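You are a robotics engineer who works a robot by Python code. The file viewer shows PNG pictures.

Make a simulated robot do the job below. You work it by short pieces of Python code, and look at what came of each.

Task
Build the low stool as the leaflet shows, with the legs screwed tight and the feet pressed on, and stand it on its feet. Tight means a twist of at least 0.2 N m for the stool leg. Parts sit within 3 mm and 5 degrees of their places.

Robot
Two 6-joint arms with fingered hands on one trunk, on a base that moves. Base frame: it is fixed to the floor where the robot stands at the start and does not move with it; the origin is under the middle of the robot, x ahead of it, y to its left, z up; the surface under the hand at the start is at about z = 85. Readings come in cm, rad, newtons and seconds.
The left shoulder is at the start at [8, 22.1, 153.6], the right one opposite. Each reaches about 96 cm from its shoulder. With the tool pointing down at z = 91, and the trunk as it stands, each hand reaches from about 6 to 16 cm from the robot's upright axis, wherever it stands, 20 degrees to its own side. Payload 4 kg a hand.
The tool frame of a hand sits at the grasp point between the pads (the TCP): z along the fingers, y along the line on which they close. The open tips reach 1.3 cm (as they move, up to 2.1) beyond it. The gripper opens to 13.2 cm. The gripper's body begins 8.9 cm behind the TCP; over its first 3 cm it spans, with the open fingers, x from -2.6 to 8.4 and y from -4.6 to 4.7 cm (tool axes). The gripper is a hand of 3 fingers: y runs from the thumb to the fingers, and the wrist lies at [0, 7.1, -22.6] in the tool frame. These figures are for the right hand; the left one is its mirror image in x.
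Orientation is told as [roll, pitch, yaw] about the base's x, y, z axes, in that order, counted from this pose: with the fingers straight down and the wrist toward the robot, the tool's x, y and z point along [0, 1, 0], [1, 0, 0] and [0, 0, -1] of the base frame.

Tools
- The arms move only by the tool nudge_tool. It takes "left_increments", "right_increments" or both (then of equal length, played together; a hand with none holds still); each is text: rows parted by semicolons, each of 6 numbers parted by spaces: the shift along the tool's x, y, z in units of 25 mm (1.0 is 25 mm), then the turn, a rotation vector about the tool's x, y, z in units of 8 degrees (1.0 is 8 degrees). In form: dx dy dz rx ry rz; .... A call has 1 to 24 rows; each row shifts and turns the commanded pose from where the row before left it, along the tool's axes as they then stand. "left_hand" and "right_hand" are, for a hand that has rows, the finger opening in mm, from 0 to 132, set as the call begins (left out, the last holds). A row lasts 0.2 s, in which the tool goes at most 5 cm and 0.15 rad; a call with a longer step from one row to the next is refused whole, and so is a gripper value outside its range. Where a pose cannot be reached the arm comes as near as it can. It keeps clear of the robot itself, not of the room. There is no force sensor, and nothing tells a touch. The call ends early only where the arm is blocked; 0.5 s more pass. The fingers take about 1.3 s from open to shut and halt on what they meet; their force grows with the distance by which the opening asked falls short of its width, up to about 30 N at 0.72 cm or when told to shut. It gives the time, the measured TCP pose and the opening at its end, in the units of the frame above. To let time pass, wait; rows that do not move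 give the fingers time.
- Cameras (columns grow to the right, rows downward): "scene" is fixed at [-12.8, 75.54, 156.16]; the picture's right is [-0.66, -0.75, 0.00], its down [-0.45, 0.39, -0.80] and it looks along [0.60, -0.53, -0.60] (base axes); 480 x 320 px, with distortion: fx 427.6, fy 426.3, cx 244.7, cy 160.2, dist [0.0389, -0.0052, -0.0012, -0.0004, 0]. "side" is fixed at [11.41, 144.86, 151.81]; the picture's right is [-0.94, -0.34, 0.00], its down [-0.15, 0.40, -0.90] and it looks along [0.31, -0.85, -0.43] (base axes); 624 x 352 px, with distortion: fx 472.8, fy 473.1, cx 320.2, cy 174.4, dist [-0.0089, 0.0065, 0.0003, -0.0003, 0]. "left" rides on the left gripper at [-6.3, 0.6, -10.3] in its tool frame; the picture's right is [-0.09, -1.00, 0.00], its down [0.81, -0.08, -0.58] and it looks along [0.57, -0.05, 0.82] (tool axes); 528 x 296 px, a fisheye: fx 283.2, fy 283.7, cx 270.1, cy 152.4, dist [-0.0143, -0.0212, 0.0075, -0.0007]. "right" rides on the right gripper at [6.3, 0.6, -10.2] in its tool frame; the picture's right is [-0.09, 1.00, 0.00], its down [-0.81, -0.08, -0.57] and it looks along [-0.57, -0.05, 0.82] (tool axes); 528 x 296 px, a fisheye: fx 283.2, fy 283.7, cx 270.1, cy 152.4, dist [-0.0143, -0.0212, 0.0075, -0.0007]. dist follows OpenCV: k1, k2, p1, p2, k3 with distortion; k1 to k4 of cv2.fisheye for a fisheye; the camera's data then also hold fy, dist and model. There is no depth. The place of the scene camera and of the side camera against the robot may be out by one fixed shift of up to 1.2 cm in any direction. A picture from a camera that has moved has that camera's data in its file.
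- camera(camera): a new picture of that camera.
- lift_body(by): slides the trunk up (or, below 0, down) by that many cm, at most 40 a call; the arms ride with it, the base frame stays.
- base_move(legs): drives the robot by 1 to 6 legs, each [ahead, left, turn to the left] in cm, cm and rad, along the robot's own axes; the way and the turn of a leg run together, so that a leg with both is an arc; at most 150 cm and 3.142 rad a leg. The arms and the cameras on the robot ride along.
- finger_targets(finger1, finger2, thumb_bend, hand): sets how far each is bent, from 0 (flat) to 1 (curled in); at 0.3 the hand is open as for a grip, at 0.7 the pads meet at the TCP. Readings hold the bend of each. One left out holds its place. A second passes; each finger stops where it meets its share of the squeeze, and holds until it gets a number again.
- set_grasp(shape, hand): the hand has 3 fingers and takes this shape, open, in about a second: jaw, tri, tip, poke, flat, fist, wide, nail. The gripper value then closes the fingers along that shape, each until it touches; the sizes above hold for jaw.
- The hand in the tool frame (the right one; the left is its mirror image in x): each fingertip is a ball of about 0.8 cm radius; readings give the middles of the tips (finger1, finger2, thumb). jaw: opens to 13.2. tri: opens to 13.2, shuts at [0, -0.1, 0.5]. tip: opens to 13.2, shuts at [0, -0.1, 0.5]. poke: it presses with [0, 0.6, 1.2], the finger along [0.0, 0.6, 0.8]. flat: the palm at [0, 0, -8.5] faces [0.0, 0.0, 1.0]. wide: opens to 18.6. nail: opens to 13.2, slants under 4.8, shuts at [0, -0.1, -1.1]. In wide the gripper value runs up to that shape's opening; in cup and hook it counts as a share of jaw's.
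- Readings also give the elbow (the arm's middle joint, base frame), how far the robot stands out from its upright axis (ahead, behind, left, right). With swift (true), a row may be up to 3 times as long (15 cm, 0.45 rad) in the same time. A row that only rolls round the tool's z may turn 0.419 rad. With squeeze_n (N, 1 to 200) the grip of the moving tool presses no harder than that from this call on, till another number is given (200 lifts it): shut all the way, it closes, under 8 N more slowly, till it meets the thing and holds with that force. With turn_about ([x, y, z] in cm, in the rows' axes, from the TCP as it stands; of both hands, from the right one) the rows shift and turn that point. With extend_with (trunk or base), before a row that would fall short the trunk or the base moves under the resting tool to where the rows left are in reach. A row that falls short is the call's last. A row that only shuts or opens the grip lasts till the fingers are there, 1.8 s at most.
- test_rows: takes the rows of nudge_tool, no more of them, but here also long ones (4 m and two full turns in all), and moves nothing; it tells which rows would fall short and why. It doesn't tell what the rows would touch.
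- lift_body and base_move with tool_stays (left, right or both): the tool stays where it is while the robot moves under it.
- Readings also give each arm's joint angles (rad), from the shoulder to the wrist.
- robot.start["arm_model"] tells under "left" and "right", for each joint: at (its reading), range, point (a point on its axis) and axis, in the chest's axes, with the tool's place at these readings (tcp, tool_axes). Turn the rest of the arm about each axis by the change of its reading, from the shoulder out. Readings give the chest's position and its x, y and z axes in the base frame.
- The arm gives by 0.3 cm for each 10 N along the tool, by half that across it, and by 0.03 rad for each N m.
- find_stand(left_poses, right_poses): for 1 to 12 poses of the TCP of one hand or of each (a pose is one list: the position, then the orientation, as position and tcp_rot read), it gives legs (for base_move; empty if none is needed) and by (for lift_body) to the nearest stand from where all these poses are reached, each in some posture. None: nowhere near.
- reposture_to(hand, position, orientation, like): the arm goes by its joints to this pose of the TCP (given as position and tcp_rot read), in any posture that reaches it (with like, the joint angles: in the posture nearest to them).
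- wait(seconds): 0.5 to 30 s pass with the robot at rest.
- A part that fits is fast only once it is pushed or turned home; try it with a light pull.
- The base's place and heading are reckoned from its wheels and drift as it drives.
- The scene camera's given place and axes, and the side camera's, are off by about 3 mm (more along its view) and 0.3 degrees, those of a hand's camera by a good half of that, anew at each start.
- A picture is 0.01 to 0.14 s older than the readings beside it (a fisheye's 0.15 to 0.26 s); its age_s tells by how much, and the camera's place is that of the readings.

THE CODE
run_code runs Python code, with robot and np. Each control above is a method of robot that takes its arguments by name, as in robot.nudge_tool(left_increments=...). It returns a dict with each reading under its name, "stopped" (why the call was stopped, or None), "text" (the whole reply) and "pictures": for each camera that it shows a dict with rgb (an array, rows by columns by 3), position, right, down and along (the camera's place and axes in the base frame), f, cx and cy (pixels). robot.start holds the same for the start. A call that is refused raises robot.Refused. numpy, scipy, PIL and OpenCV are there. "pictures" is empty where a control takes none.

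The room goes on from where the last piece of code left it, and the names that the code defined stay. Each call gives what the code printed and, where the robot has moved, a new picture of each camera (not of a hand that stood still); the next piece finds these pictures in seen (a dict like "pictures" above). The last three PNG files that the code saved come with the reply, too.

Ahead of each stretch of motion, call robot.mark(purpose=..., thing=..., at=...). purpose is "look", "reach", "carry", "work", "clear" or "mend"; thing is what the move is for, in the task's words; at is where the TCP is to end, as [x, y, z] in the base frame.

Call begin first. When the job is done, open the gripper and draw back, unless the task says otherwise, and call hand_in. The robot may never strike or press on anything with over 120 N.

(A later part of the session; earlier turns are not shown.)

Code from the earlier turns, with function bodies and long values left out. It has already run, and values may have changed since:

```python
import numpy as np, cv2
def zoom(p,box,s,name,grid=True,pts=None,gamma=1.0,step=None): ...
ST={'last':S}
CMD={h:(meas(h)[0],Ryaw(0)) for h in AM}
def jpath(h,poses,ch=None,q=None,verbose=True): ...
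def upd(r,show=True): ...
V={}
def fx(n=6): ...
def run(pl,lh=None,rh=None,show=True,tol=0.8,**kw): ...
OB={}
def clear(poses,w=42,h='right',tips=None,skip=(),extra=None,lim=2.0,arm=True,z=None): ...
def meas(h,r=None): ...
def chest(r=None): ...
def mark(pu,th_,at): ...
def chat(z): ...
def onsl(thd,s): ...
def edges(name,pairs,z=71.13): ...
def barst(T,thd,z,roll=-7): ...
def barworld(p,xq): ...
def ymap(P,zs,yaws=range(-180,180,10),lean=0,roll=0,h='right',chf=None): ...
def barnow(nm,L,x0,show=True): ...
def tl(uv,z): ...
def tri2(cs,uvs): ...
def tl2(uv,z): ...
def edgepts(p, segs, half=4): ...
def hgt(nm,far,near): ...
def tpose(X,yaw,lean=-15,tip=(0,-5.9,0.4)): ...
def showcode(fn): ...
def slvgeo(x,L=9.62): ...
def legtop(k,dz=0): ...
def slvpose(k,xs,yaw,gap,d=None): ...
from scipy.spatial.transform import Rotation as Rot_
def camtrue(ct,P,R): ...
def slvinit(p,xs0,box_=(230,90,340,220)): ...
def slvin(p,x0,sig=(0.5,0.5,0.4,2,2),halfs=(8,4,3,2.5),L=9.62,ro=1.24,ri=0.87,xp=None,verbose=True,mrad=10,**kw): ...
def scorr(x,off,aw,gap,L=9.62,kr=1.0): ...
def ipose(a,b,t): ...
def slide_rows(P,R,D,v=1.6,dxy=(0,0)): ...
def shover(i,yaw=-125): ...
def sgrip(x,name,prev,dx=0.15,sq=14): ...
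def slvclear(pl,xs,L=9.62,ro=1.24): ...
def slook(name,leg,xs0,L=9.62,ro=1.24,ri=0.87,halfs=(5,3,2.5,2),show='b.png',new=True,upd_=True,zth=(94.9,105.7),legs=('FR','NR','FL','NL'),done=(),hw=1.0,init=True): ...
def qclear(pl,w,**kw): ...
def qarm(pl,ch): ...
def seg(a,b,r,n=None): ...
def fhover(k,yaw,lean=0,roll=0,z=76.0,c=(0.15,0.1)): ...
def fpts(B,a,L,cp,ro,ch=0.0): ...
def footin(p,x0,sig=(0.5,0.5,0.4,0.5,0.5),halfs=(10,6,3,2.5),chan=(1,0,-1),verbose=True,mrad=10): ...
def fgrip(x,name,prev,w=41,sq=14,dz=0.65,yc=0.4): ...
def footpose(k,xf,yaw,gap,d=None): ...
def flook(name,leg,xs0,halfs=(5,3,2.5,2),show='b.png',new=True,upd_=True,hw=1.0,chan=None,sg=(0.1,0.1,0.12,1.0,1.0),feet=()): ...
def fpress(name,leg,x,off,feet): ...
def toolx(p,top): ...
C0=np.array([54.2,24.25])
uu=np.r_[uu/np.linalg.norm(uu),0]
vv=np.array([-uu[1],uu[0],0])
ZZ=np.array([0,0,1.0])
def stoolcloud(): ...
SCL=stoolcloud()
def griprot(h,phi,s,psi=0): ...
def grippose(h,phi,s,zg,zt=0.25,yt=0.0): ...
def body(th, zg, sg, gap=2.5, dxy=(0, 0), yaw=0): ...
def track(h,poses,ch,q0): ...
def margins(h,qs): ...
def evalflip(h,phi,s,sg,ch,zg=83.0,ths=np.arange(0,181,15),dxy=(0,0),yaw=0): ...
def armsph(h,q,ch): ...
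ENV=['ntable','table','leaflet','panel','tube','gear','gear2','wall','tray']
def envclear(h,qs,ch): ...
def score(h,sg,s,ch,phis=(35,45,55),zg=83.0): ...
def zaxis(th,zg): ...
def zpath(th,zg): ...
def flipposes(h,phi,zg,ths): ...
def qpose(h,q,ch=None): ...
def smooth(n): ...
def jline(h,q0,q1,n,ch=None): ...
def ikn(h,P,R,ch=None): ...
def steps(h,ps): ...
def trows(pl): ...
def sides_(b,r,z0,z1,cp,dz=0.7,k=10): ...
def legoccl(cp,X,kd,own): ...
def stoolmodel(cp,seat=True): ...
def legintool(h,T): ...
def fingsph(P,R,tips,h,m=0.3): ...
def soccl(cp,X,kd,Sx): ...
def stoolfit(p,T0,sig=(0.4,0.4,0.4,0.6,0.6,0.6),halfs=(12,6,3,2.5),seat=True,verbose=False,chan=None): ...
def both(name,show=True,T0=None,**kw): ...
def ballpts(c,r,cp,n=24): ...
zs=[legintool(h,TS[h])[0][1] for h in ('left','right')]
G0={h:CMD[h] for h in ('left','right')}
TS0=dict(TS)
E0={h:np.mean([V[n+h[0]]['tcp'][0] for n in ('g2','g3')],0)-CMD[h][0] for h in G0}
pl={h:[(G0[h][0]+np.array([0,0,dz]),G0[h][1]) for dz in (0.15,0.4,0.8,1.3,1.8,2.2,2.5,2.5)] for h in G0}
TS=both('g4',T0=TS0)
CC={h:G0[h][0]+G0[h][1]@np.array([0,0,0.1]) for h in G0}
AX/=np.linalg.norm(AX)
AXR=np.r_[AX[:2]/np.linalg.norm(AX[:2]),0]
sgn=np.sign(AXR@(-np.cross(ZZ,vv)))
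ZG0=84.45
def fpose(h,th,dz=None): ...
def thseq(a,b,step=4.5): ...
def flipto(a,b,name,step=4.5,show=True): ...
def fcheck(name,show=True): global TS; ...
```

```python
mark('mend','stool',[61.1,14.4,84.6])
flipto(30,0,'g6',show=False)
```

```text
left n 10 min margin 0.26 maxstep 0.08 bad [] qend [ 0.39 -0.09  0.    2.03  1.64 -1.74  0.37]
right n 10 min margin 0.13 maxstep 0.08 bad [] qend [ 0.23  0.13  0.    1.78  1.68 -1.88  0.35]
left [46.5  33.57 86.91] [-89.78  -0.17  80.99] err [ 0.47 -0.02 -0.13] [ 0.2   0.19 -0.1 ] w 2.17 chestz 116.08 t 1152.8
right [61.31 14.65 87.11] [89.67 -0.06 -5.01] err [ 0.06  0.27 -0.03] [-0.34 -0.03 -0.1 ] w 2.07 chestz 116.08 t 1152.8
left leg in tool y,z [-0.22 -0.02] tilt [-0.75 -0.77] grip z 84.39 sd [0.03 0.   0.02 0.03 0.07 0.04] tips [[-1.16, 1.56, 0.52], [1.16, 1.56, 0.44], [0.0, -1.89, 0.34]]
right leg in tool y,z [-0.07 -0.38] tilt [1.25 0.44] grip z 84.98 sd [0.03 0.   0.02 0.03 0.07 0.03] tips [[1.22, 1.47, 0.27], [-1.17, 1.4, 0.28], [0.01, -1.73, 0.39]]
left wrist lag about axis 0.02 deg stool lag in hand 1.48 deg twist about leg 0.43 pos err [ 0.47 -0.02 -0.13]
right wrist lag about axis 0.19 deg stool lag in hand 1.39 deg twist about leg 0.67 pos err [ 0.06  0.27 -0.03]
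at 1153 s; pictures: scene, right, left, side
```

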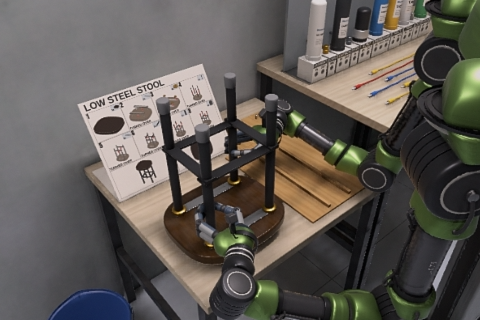

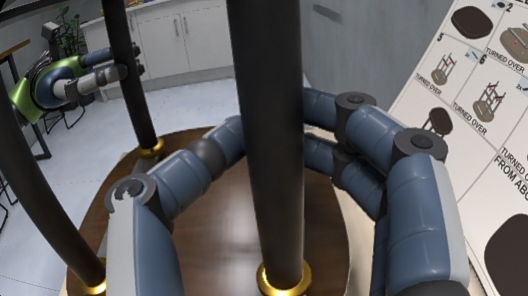

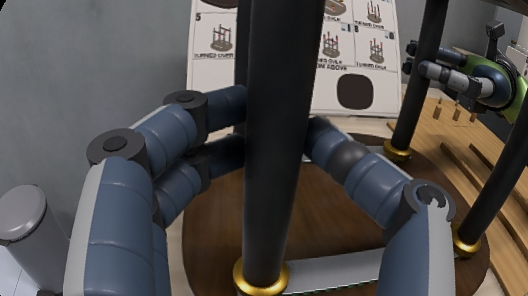

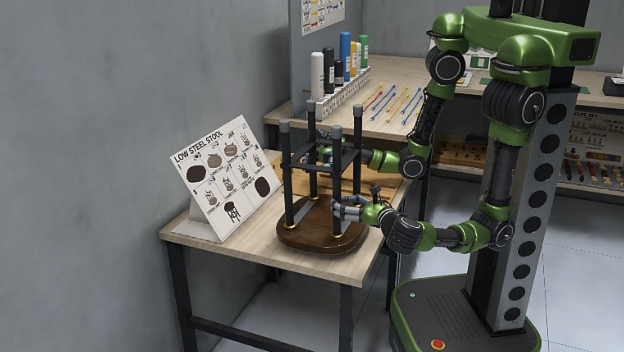

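```python
end={'left':0.22,'right':0.52}
pl={h:[fpose(h,1.4*min(1,s*2),dz=2.5+(end[h]-2.5)*s) for s in (0.15,0.38,0.58,0.74,0.86,0.95,1,1)] for h in G0}
r=run(pl,tol=1.5)
pl={h:[CMD[h]]*3 for h in G0}
r=run(pl,lh=42,rh=42)
TS=both('g7',T0=TS)
for h in G0: print(h,'true-read',TS[h][0]-meas(h)[0],'rot',np.degrees(Rot_.from_matrix(TS[h][1]@meas(h)[1].T).as_rotvec()))
for zg in (81.5,80.8,80.2):
  for chz in (114,115,116):
    s=''
    for h in ('right','left'):
        ps=flipposes(h,43,zg,np.arange(0,181,15)); q0=ikn(h,*ps[0],chat(chz))
        qs=track(h,ps,chat(chz),q0); m=margins(h,qs); s+=' | %s j6 %.2f j7 %.2f c %s'%(h,m[4],m[5],envclear(h,qs,chat(chz)))
    print(zg,chz,s)
```

```text
left [46.34 33.57 84.81] [-90.7   -1.15  81.11] err [ 0.31 -0.02  0.05] [0.15 0.23 0.02] w 2.17 chestz 116.09 t 1154.8
right [61.14 14.69 85.04] [90.58 -1.03 -5.18] err [-0.11  0.31 -0.12] [-0.37  0.02 -0.27] w 2.06 chestz 116.09 t 1154.8
left [46.06 33.51 85.01] [-90.99  -1.03  81.22] err [ 0.03 -0.08  0.25] [-0.   -0.04  0.12] w 4.26 chestz 116.1 t 1157.1
right [61.19 14.23 85.1 ] [90.64 -1.03 -5.06] err [-0.05 -0.15 -0.06] [-0.32  0.02 -0.15] w 4.23 chestz 116.1 t 1157.1
left leg in tool y,z [-0.09  0.15] tilt [-0.88 -0.67] grip z 84.40 sd [0.03 0.   0.02 0.03 0.08 0.03] tips [[-1.14, 2.91, 0.56], [1.2, 2.91, 0.5], [-0.01, -2.95, 0.41]]
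right leg in tool y,z [-0.09 -0.08] tilt [1.08 0.83] grip z 85.02 sd [0.03 0.   0.01 0.03 0.08 0.03] tips [[1.17, 2.87, 0.48], [-1.25, 2.97, 0.54], [0.02, -2.97, 0.41]]
left true-read [ 0.54  0.38 -0.61] rot [-0.1   0.34  0.57]
right true-read [ 0.57  0.57 -0.08] rot [ 0.18 -0.06  0.93]
81.5 114  | right j6 0.12 j7 0.17 c (-0.0, ('tray', 0)) | left j6 0.25 j7 0.34 c (6.7, ('table', 7))
81.5 115  | right j6 0.12 j7 0.14 c (0.6, ('tray', 0)) | left j6 0.25 j7 0.31 c (6.8, ('table', 7))
81.5 116  | right j6 0.12 j7 0.11 c (1.3, ('tray', 0)) | left j6 0.25 j7 0.29 c (7.0, ('table', 7))
80.8 114  | right j6 0.12 j7 0.18 c (-0.3, ('tray', 0)) | left j6 0.25 j7 0.35 c (6.2, ('table', 7))
80.8 115  | right j6 0.12 j7 0.16 c (0.4, ('tray', 0)) | left j6 0.25 j7 0.33 c (6.3, ('table', 7))
80.8 116  | right j6 0.11 j7 0.13 c (1.0, ('tray', 0)) | left j6 0.25 j7 0.31 c (6.4, ('table', 7))
80.2 114  | right j6 0.12 j7 0.20 c (-0.5, ('tray', 0)) | left j6 0.25 j7 0.37 c (5.7, ('table', 7))
80.2 115  | right j6 0.11 j7 0.17 c (0.2, ('tray', 0)) | left j6 0.25 j7 0.35 c (5.9, ('table', 7))
80.2 116  | right j6 0.11 j7 0.15 c (0.8, ('tray', 0)) | left j6 0.25 j7 0.32 c (6.0, ('table', 7))
at 1157 s; pictures: scene, right, left, side, a.png, b.png
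```

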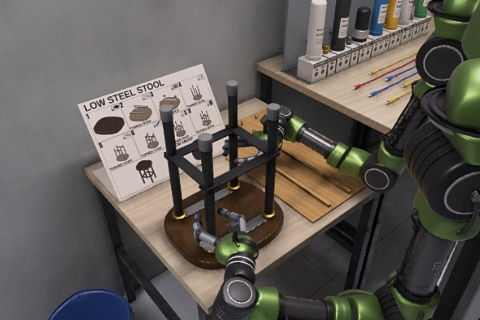

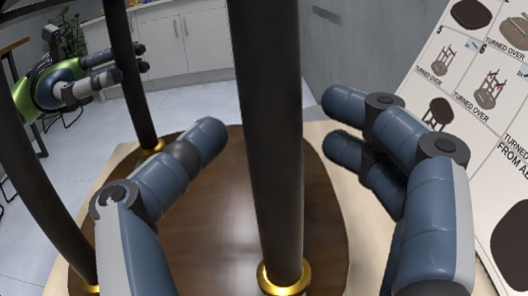

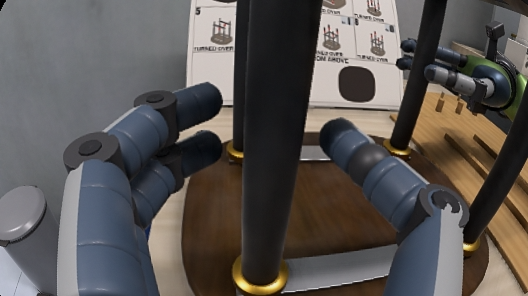

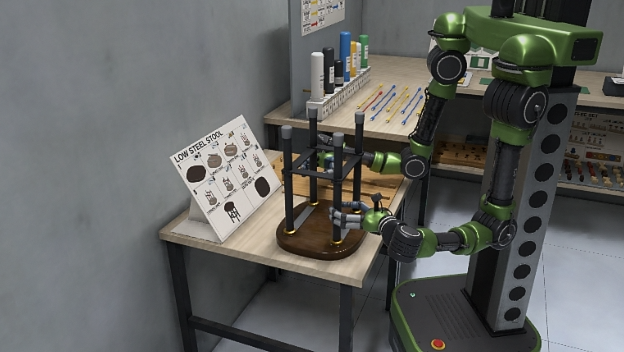

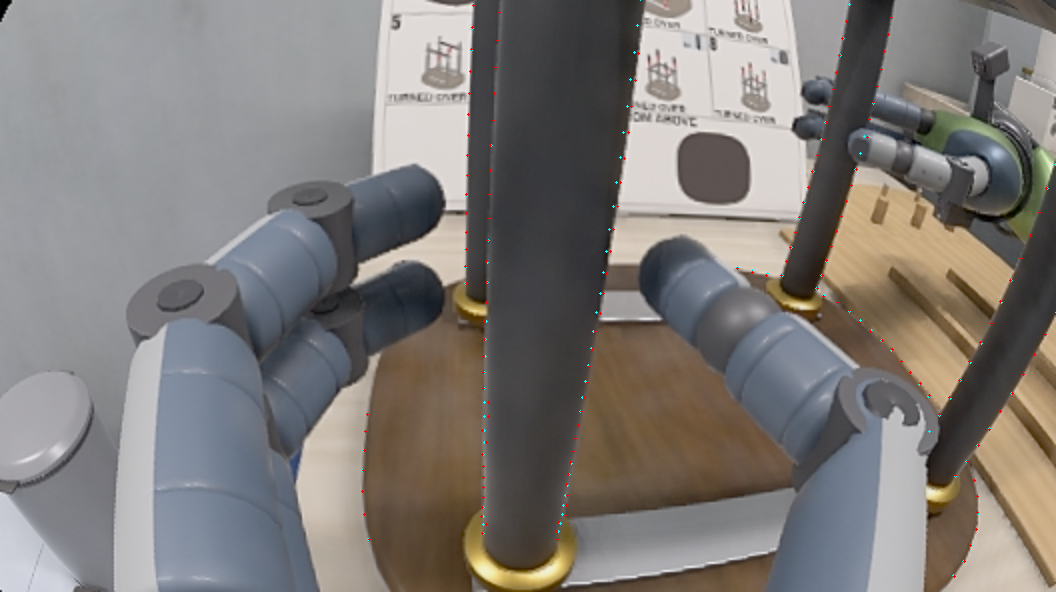

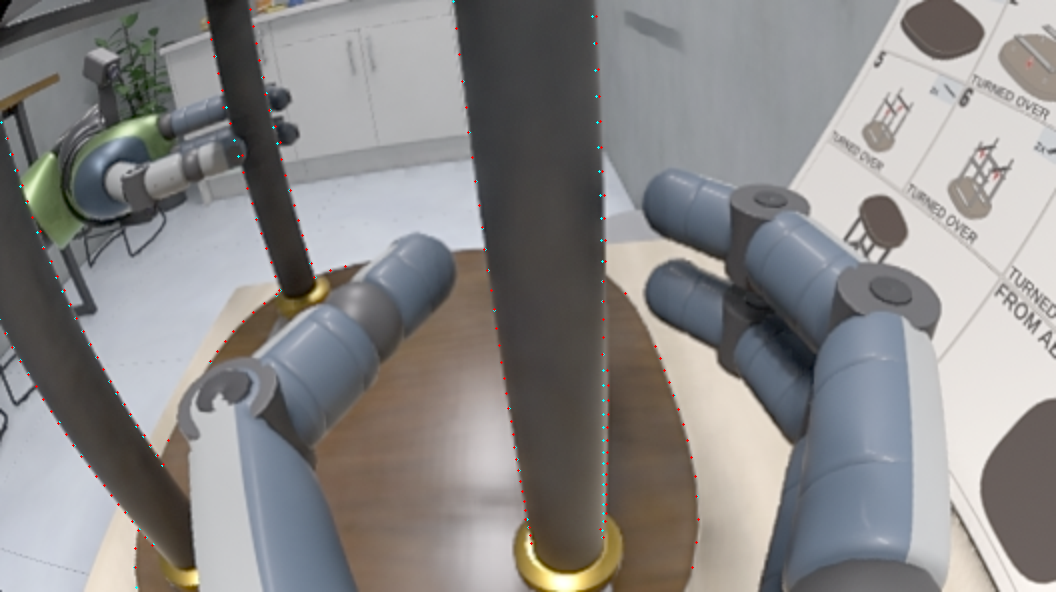

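```python
mark('reach','stool',[61.1,13.6,80.8])
pl={}
for h,dz in (('right',-4.2),('left',-4.1)):
    P,R=CMD[h]; li=legintool(h,TS[h])[0]; Rn=G0[h][1]
    T=(P+Rn@np.array([0,li[0],li[1]-0.62])+np.array([0,0,dz]),Rn)
    pl[h]=[ipose(CMD[h],T,s) for s in (0.15,0.42,0.7,0.9,1,1)]
    jpath(h,pl[h])
r=run(pl)
TS=both('g8',T0={h:(TS[h][0]+(meas(h)[0]-V['g7'+h[0]]['tcp'][0]),TS[h][1]@V['g7'+h[0]]['tcp'][1].T@meas(h)[1]) for h in TS})
print(ST['last']['right_elbow'])
F_=fx(); zoom(F_['scene'],(270,100,440,220),8,'c.png',grid=False,gamma=0.7)
```

```text
right n 6 min margin 0.11 maxstep 0.04 bad [] qend [ 0.24  0.11  0.    1.62  1.63 -1.9   0.17]
left n 6 min margin 0.24 maxstep 0.03 bad [] qend [ 0.4  -0.12  0.    1.87  1.6  -1.77  0.18]
right [60.95 13.69 81.01] [89.84 -0.29 -5.12] err [-0.14 -0.    0.05] [-0.18 -0.27 -0.21] w 4.23 chestz 116.1 t 1158.4
left [45.63 33.45 80.87] [-90.01  -0.29  80.94] err [ 0.08 -0.13  0.21] [ 0.28 -0.06 -0.15] w 4.26 chestz 116.1 t 1158.4
left leg in tool y,z [-0.07  0.66] tilt [ 0.11 -0.01] grip z 80.52 sd [0.05 0.   0.02 0.03 0.1  0.07] tips [[-1.14, 2.91, 0.56], [1.2, 2.91, 0.5], [-0.01, -2.95, 0.41]]
right leg in tool y,z [0.01 0.58] tilt [ 0.3 -0.1] grip z 81.04 sd [0.03 0.   0.01 0.04 0.06 0.04] tips [[1.17, 2.87, 0.48], [-1.25, 2.97, 0.54], [0.02, -2.97, 0.41]]
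[32.94, -19.07, 78.99]
at 1158 s; pictures: scene, right, left, side, a.png, b.png, c.png
```

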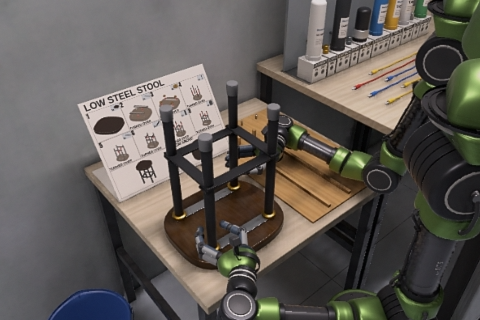

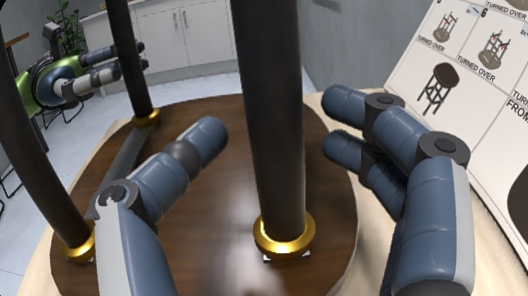

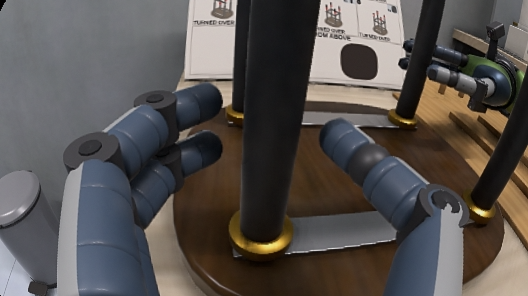

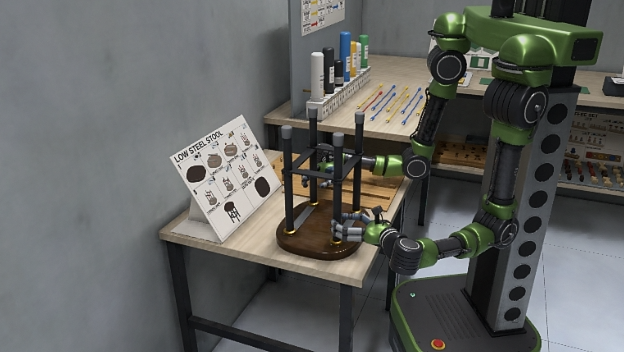

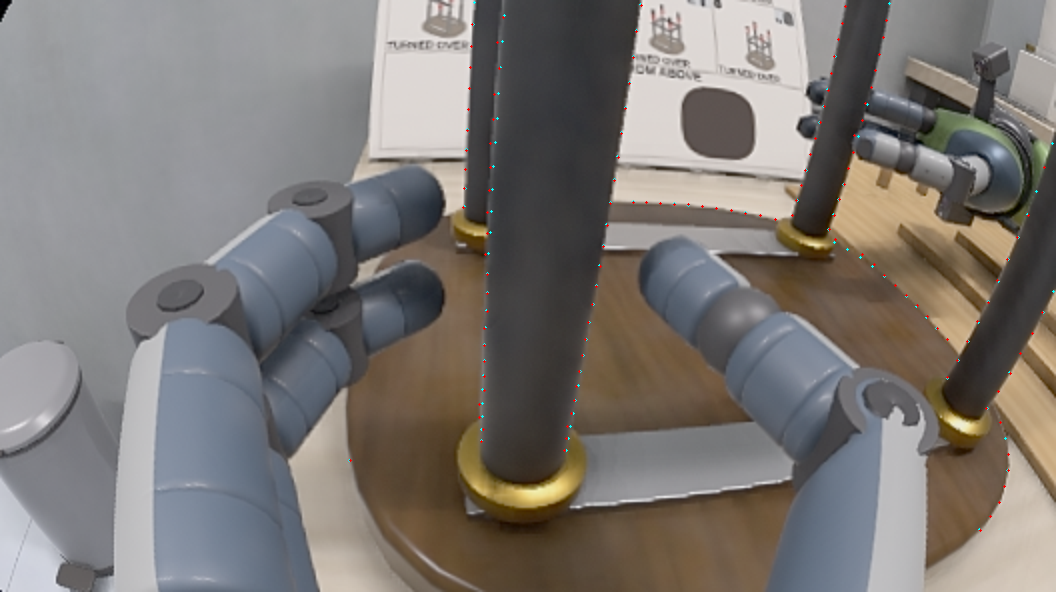

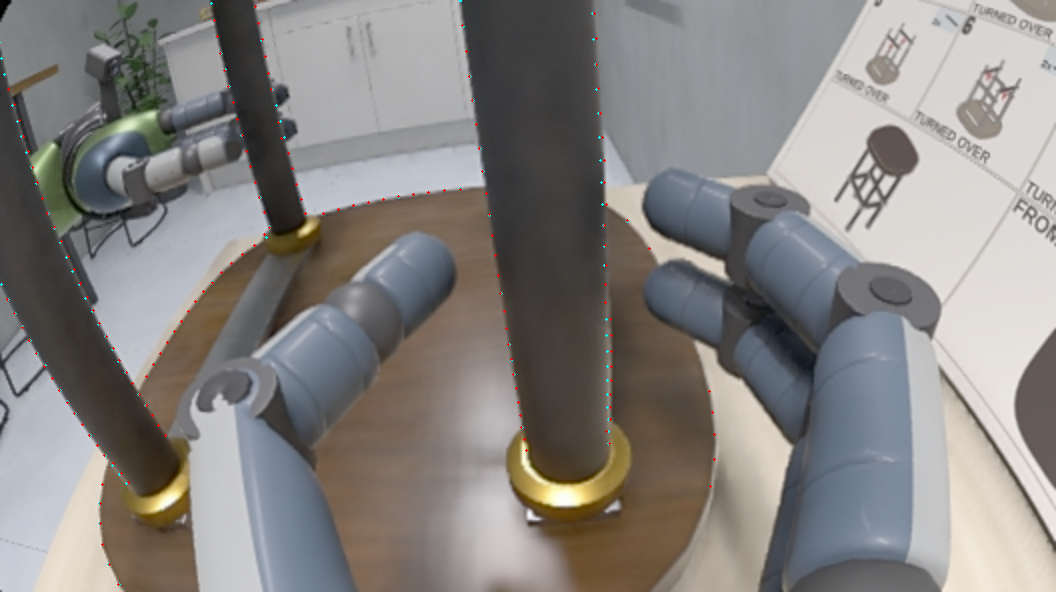

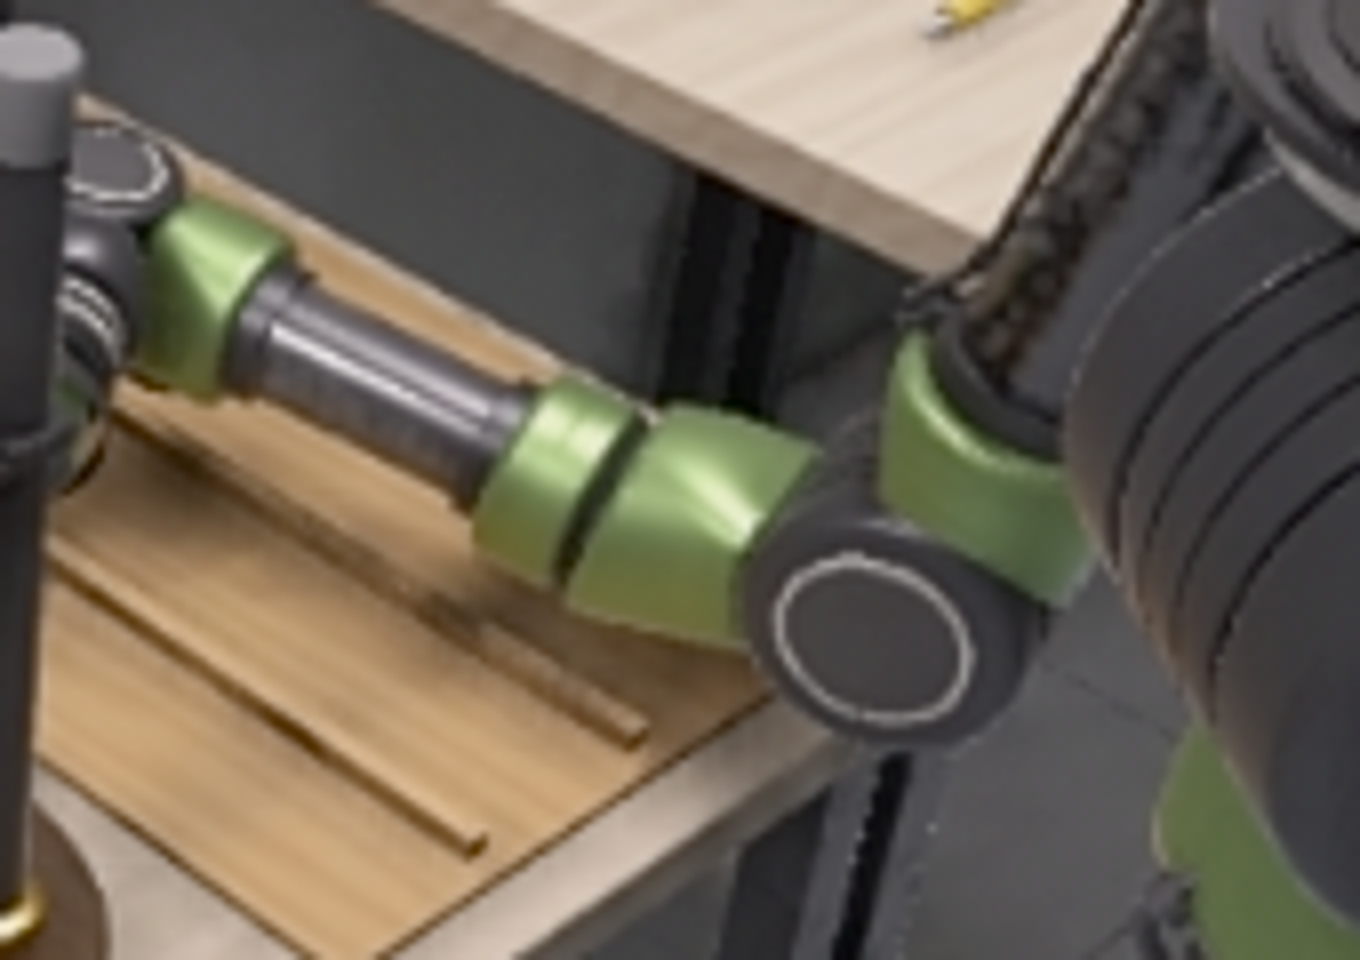

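```python
print(CMD, chest())
```

```text
{'left': (array([45.55, 33.58, 80.66]), array([[ 0.  ,  0.15,  0.99],
       [-0.  ,  0.99, -0.15],
       [-1.  ,  0.  , -0.  ]])), 'right': (array([61.09, 13.69, 80.96]), array([[-0.  ,  1.  ,  0.09],
       [ 0.  , -0.09,  1.  ],
       [ 1.  , -0.  ,  0.  ]]))} (array([  8.21,  -5.48, 116.1 ]), array([[ 0.87, -0.49,  0.  ],
       [ 0.49,  0.87,  0.  ],
       [-0.  ,  0.  ,  1.  ]]))
at 1158 s; pictures: none, as the robot has not moved
```

```python
ths_=np.array([0,5,10,15,20,30,45,60,75,90,105,120,135,150,160,165,170,175,180.])
zg=80.9
print(np.c_[ths_,zaxis(ths_,zg),zpath(ths_,zg),zpath(ths_,zg)-zaxis(ths_,zg)])
print(C0,uu,vv,AXR,sgn,ZG0)
print(SCL.shape, SCL.min(0),SCL.max(0))
r=ST['last']; print(r['text'])
```

```text
[[  0.    80.9   83.4    2.5 ]
 [  5.    82.25  84.8    2.55]
 [ 10.    83.51  86.2    2.69]
 [ 15.    84.66  87.2    2.54]
 [ 20.    85.71  88.2    2.49]
 [ 30.    87.44  89.7    2.26]
 [ 45.    89.03  90.7    1.67]
 [ 60.    89.34  90.83   1.49]
 [ 75.    88.34  90.97   2.63]
 [ 90.    86.1   91.1    5.  ]
 [105.    89.78  95.55   5.77]
 [120.    94.81 100.     5.19]
 [135.    98.16 101.45   3.29]
 [150.    99.6  102.9    3.3 ]
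 [160.    99.45 102.43   2.99]
 [165.    99.03 102.2    3.17]
 [170.    98.4  101.23   2.83]
 [175.    97.56 100.27   2.71]
 [180.    96.5   99.3    2.8 ]]
[54.2  24.25] [ 0.62 -0.79  0.  ] [0.79 0.62 0.  ] [ 0.62 -0.78  0.  ] 1.0 84.45
(168, 3) [40.75  8.8  70.15] [ 67.65  39.7  107.25]
clock: 1158.4
left_position: [45.94, 33.17, 80.87]
left_tcp_rot: [-1.571, -0.005, 1.41]
left_width: 4.26
left_shape: jaw
left_bend: [0.57, 0.57, 0.57]
left_fingertips: [[-1.14, 2.91, 0.56], [1.2, 2.91, 0.5], [-0.01, -2.95, 0.41]]
left_joint angles: [0.4, -0.134, 0.0, 1.888, 1.604, -1.766, 0.183]
left_elbow: [3.62, 16.77, 78.87]
right_position: [61.21, 13.37, 81.01]
right_tcp_rot: [1.568, -0.005, -0.092]
right_width: 4.23
right_shape: wide
right_bend: [0.58, 0.57, 0.57]
right_fingertips: [[1.17, 2.87, 0.48], [-1.25, 2.97, 0.54], [0.02, -2.97, 0.41]]
right_joint angles: [0.241, 0.093, 0.0, 1.649, 1.625, -1.902, 0.176]
right_elbow: [32.94, -19.07, 78.99]
left joints allow a turn about the tool's z of: [3.142, -2.793]
right joints allow a turn about the tool's z of: [2.793, -3.142]
trunk travel left (down, up): [-41.2, 42.8]
robot x, y, heading: [8.16, -5.39, 0.508]
stands out: [59.6, 29.0, 39.7, 36.4]
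chest position: [8.42, -5.66, 116.1]
chest axes: [[0.8718, 0.4899, -0.0017], [-0.4899, 0.8718, 0.0], [0.0015, 0.0008, 1.0]]
at 1158 s; pictures: none, as the robot has not moved
```

```python
from PIL import Image
ps=[robot.camera(camera=c)['pictures'][c] for c in ('scene','side')]
Image.fromarray(ps[0]['rgb']).resize((1440,960),Image.LANCZOS).save('a.png')
Image.fromarray(ps[1]['rgb']).resize((1560,880),Image.LANCZOS).save('b.png')
```

```text
at 1158 s; pictures: a.png, b.png
```

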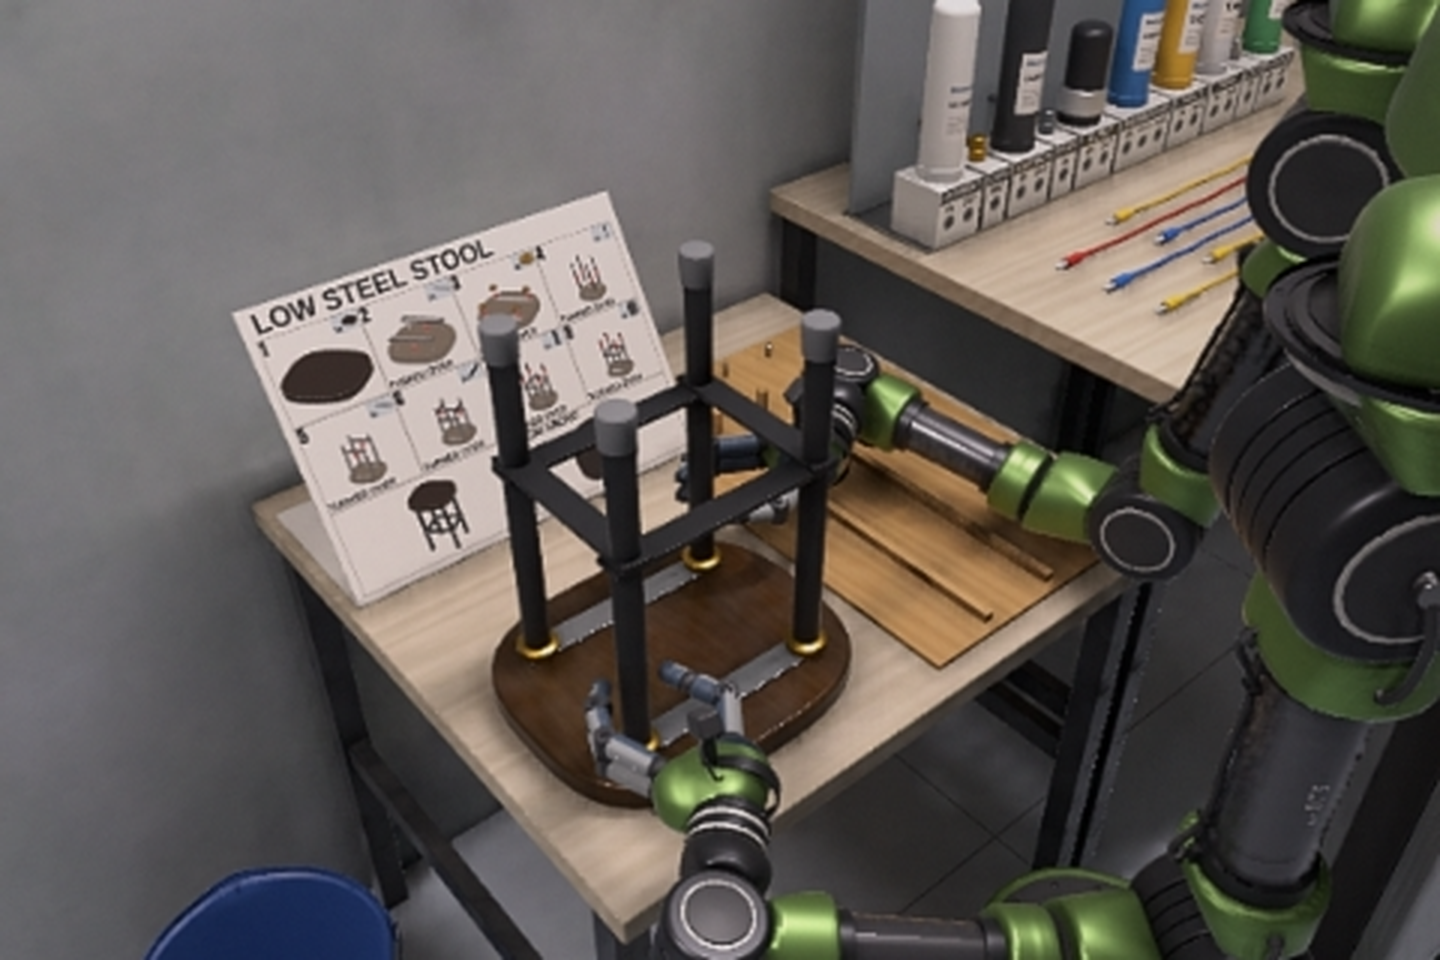

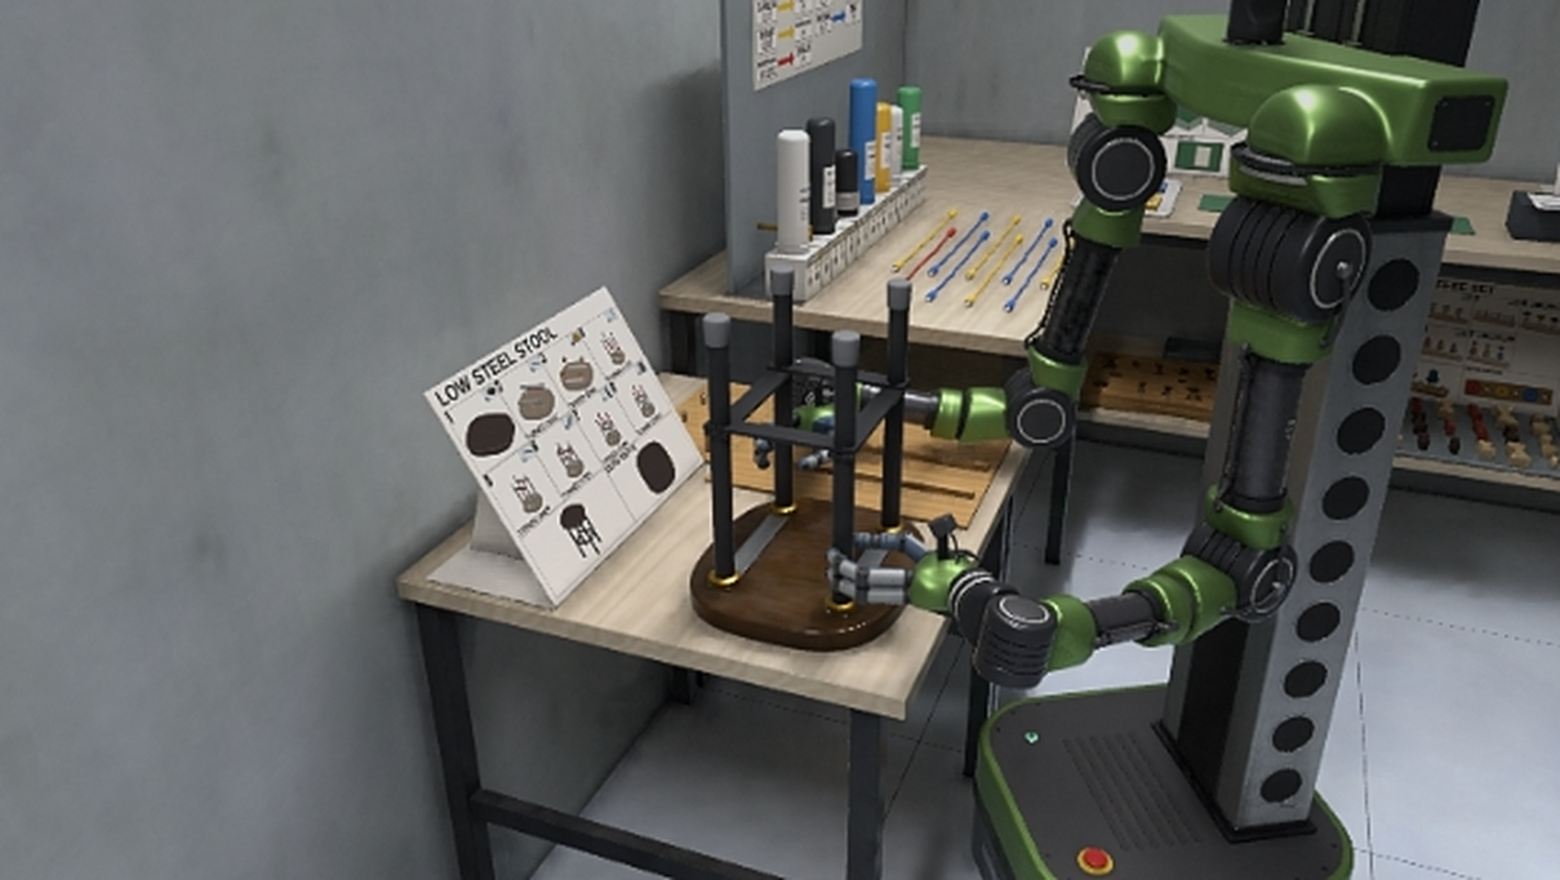

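```python
def zpath(th,zg):
    return np.interp(th,[0,10,20,30,45,60,90,120,150,165,180],[zg+2.5,zg+5.4,zg+7.6,zg+9.4,zg+11.3,zg+12.6,zg+15.4,180.9-zg,183.8-zg,183.1-zg,180.2-zg])
print(np.c_[ths_,zpath(ths_,zg)-zaxis(ths_,zg)].T)
G0={h:CMD[h] for h in ('left','right')}; CC={h:G0[h][0]+G0[h][1]@np.array([0,0,0.4]) for h in G0}
AX=CC['right']-CC['left']; print(np.linalg.norm(AX)); AX/=np.linalg.norm(AX); AXR=np.r_[AX[:2],0]; AXR/=np.linalg.norm(AXR); sgn=1; ZG0=80.9
print(AX,AXR)
tt=np.arange(0,181,5.)
for h in G0:
    ps=[fpose(h,t_) for t_ in tt]+[fpose(h,180,96.3-ZG0)]
    qs=track(h,ps,chest(),np.array(ST['last'][h+'_joint angles']))
    print(h,margins(h,qs),envclear(h,qs,chest()), 'maxstep',np.abs(np.diff(qs,axis=0)).max(0))
    clear(ps,22,h,lim=6,skip=[k for k in OB if k not in ENV])
    print(qs[::6])
print(ENV, list(OB))
```

```text
[[  0.     5.    10.    15.    20.    30.    45.    60.    75.    90.   105.   120.   135.   150.   160.   165.   170.   175.   180.  ]
 [  2.5    2.6    2.79   2.74   2.79   2.86   3.17   4.16   6.56  10.2    8.37   5.19   3.29   3.3    2.99   3.17   2.83   2.71   2.8 ]]
24.655827830473044
[ 0.62 -0.79  0.01] [ 0.62 -0.79  0.  ]
left [1.47 1.04 0.61 1.17 0.24 0.3 ] (10.1, ('table', 16)) maxstep [0.   0.03 0.   0.04 0.01 0.01 0.09]
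clear: []
[[ 0.4  -0.11  0.    1.93  1.62 -1.76  0.25]
 [ 0.39 -0.07  0.    1.94  1.65 -1.75 -0.22]
 [ 0.37  0.02  0.    1.81  1.67 -1.74 -0.77]
 [ 0.34  0.17  0.    1.68  1.68 -1.74 -1.28]
 [ 0.32  0.33  0.    1.61  1.69 -1.74 -1.71]
 [ 0.31  0.48  0.    1.57  1.69 -1.74 -2.12]
 [ 0.3   0.54  0.    1.54  1.67 -1.75 -2.63]]
right [1.63 1.27 0.86 1.16 0.11 0.14] (2.0, ('tray', 0)) maxstep [0.01 0.03 0.   0.05 0.02 0.01 0.1 ]
clear: []
[[ 0.24  0.11  0.    1.69  1.65 -1.9   0.24]
 [ 0.22  0.15  0.    1.68  1.69 -1.88 -0.23]
 [ 0.19  0.25  0.    1.54  1.69 -1.87 -0.8 ]
 [ 0.16  0.39  0.    1.37  1.69 -1.86 -1.35]
 [ 0.13  0.56  0.    1.26  1.69 -1.86 -1.82]
 [ 0.12  0.71  0.    1.2   1.7  -1.85 -2.26]
 [ 0.11  0.76  0.    1.15  1.68 -1.86 -2.79]]
['ntable', 'table', 'leaflet', 'panel', 'tube', 'gear', 'gear2', 'wall', 'tray'] ['ntable', 'tray', 'table', 'rodA', 'rodB', 'stFR', 'stNR', 'stFL', 'stNL', 'seat', 'leaflet', 'discFR', 'discNR', 'discFL', 'discNL', 'LFR', 'TFR', 'LFL', 'TFL', 'LNL', 'TNL', 'panel', 'tube', 'gear', 'gear2', 'LNR', 'TNR', 'BF', 'peg0', 'peg1', 'peg2', 'peg3', 'wall', 'tray1', 'BN', 'BL', 'BR', 'SFL', 'SNL', 'SNR', 'SFR', 'FFL', 'FNL', 'FNR', 'FFR']
at 1158 s; pictures: none, as the robot has not moved
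```

```python
r=robot.nudge_tool(left_increments='0 0 0 0 0 0',right_increments='0 0 0 0 0 0',left_hand=0,right_hand=0,squeeze_n=200); upd(r)
TS=both('fl2c',T0=TS)
```

```text
left [45.67 33.49 80.86] [-89.95  -0.34  80.99] err [ 0.12 -0.09  0.2 ] [ 0.35 -0.01 -0.1 ] w 2.17 chestz 116.11 t 1160.0
right [61.01 13.68 81.08] [89.73 -0.17 -5.24] err [-0.08 -0.01  0.12] [-0.29 -0.15 -0.33] w 2.16 chestz 116.11 t 1160.0
left leg in tool y,z [-0.06  0.69] tilt [ 0.28 -0.21] grip z 80.29 sd [0.05 0.01 0.02 0.03 0.1  0.08] tips [[-1.23, 1.72, 0.54], [1.16, 1.7, 0.56], [0.02, -1.68, 0.28]]
right leg in tool y,z [0.06 0.5 ] tilt [ 0.21 -0.19] grip z 80.90 sd [0.03 0.   0.01 0.04 0.06 0.05] tips [[1.22, 1.74, 0.52], [-1.19, 1.76, 0.48], [0.03, -1.7, 0.39]]
at 1160 s; pictures: scene, right, left, side, a.png, b.png
```

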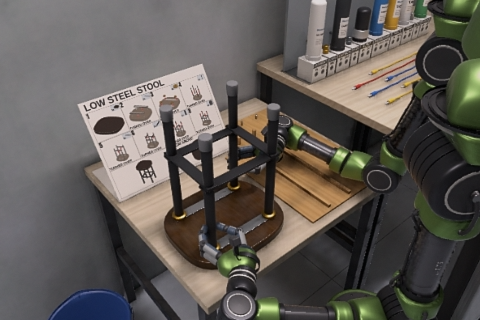

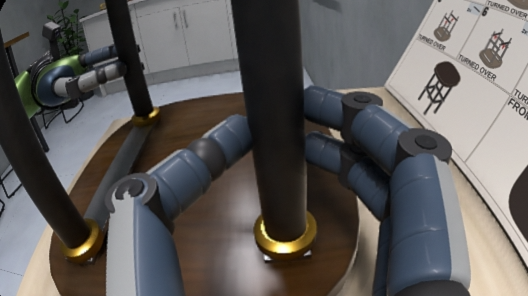

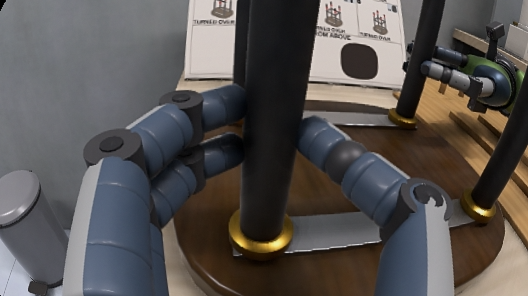

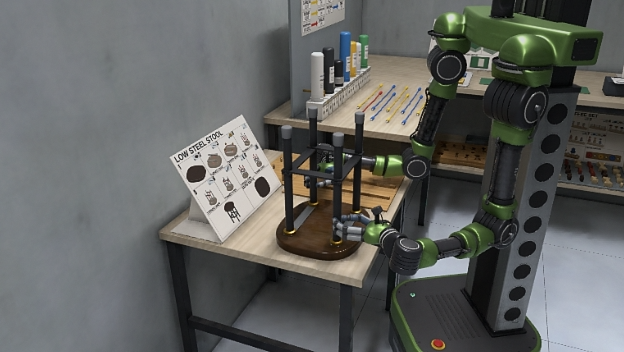

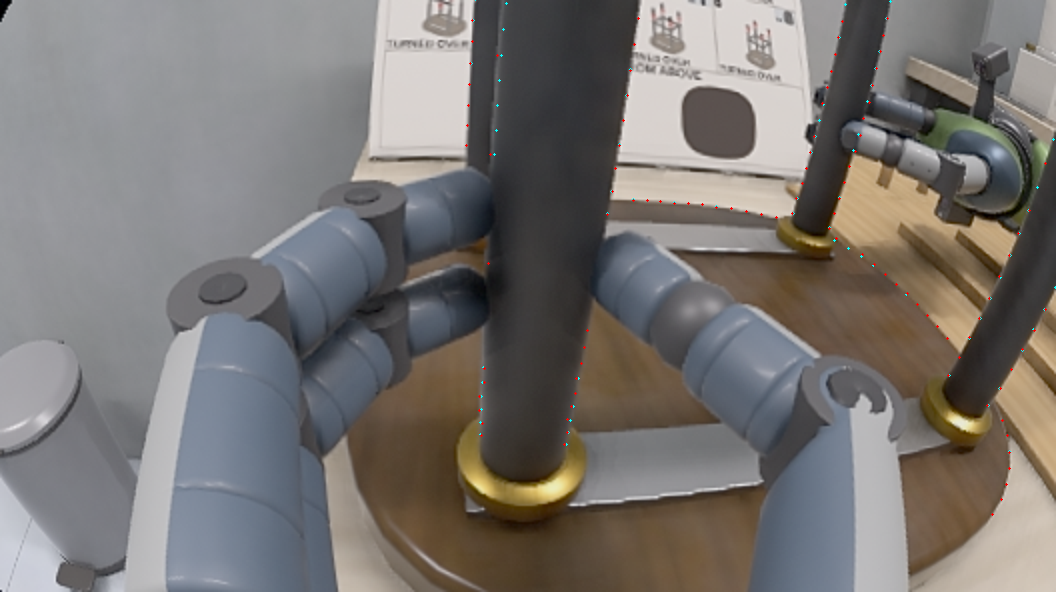

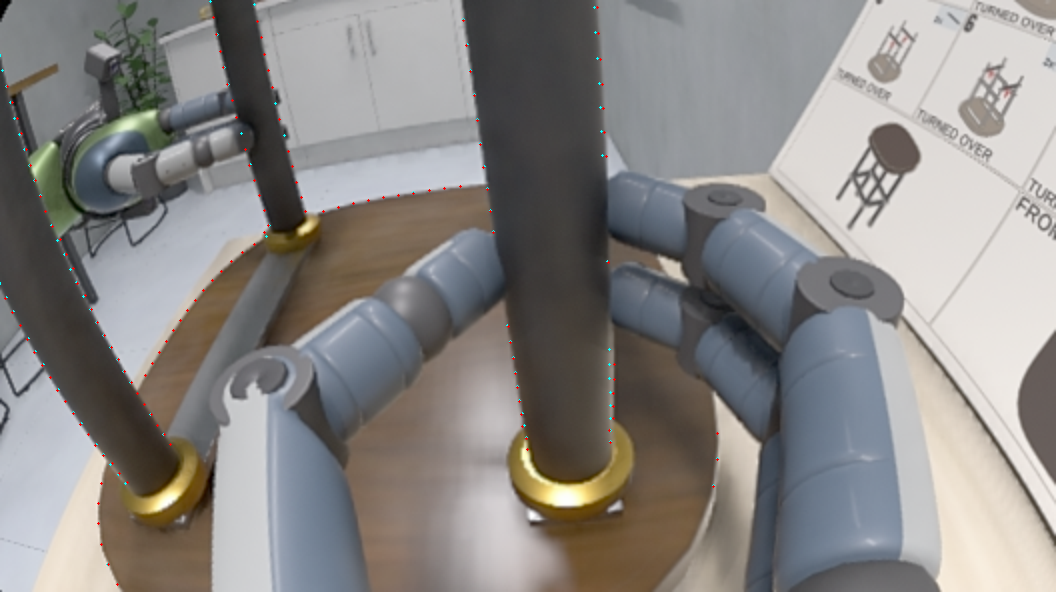

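```python
G0={h:CMD[h] for h in ('left','right')}; TS0=dict(TS); CC={h:G0[h][0]+G0[h][1]@np.array([0,0,0.4]) for h in G0}
mark('carry','stool',[61,14,96.5])
tt=thseq(0,35,4.5); tt=tt+[tt[-1]]
pl={h:[fpose(h,0,d) for d in (0.4,1.0,1.7,2.3)]+[fpose(h,t_) for t_ in tt] for h in G0}
for h in G0: jpath(h,pl[h]); print(steps(h,pl[h]))
r=run(pl,tol=1.5)
fcheck('fl2_35')
```

```text
left n 15 min margin 0.24 maxstep 0.07 bad [] qend [ 0.39 -0.06  0.    1.92  1.66 -1.75 -0.31]
(1.2326266445119585, 0.07541546150592791)
right n 15 min margin 0.11 maxstep 0.08 bad [] qend [ 0.22  0.17  0.    1.66  1.69 -1.88 -0.33]
(1.2326948171618812, 0.07541546150592793)
left [45.77 33.49 90.58] [-115.51  -25.27   86.72] err [ 0.18 -0.12  0.05] [ 0.51  0.02 -0.05] w 2.22 chestz 116.12 t 1163.5
right [61.16 13.78 90.75] [115.28 -25.1  -11.08] err [ 0.03  0.06 -0.09] [-0.23 -0.21 -0.56] w 2.25 chestz 116.12 t 1163.5
left leg in tool y,z [-0.19  0.67] tilt [3.06 3.1 ] grip z 80.62 sd [0.04 0.   0.02 0.03 0.08 0.06] tips [[-1.2, 1.48, 0.38], [1.24, 1.6, 0.43], [-0.05, -1.91, 0.2]]
right leg in tool y,z [-0.06  0.38] tilt [-2.88 -3.52] grip z 80.99 sd [0.04 0.01 0.01 0.04 0.07 0.06] tips [[1.19, 1.61, 0.38], [-1.1, 1.67, 0.5], [-0.04, -1.86, 0.27]]
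left wrist lag about axis -0.29 deg stool lag in hand -4.28 deg twist about leg -0.45 pos err [ 0.18 -0.12  0.05]
right wrist lag about axis -0.02 deg stool lag in hand -4.52 deg twist about leg -0.55 pos err [ 0.03  0.06 -0.09]
at 1164 s; pictures: scene, right, left, side, a.png, b.png
```

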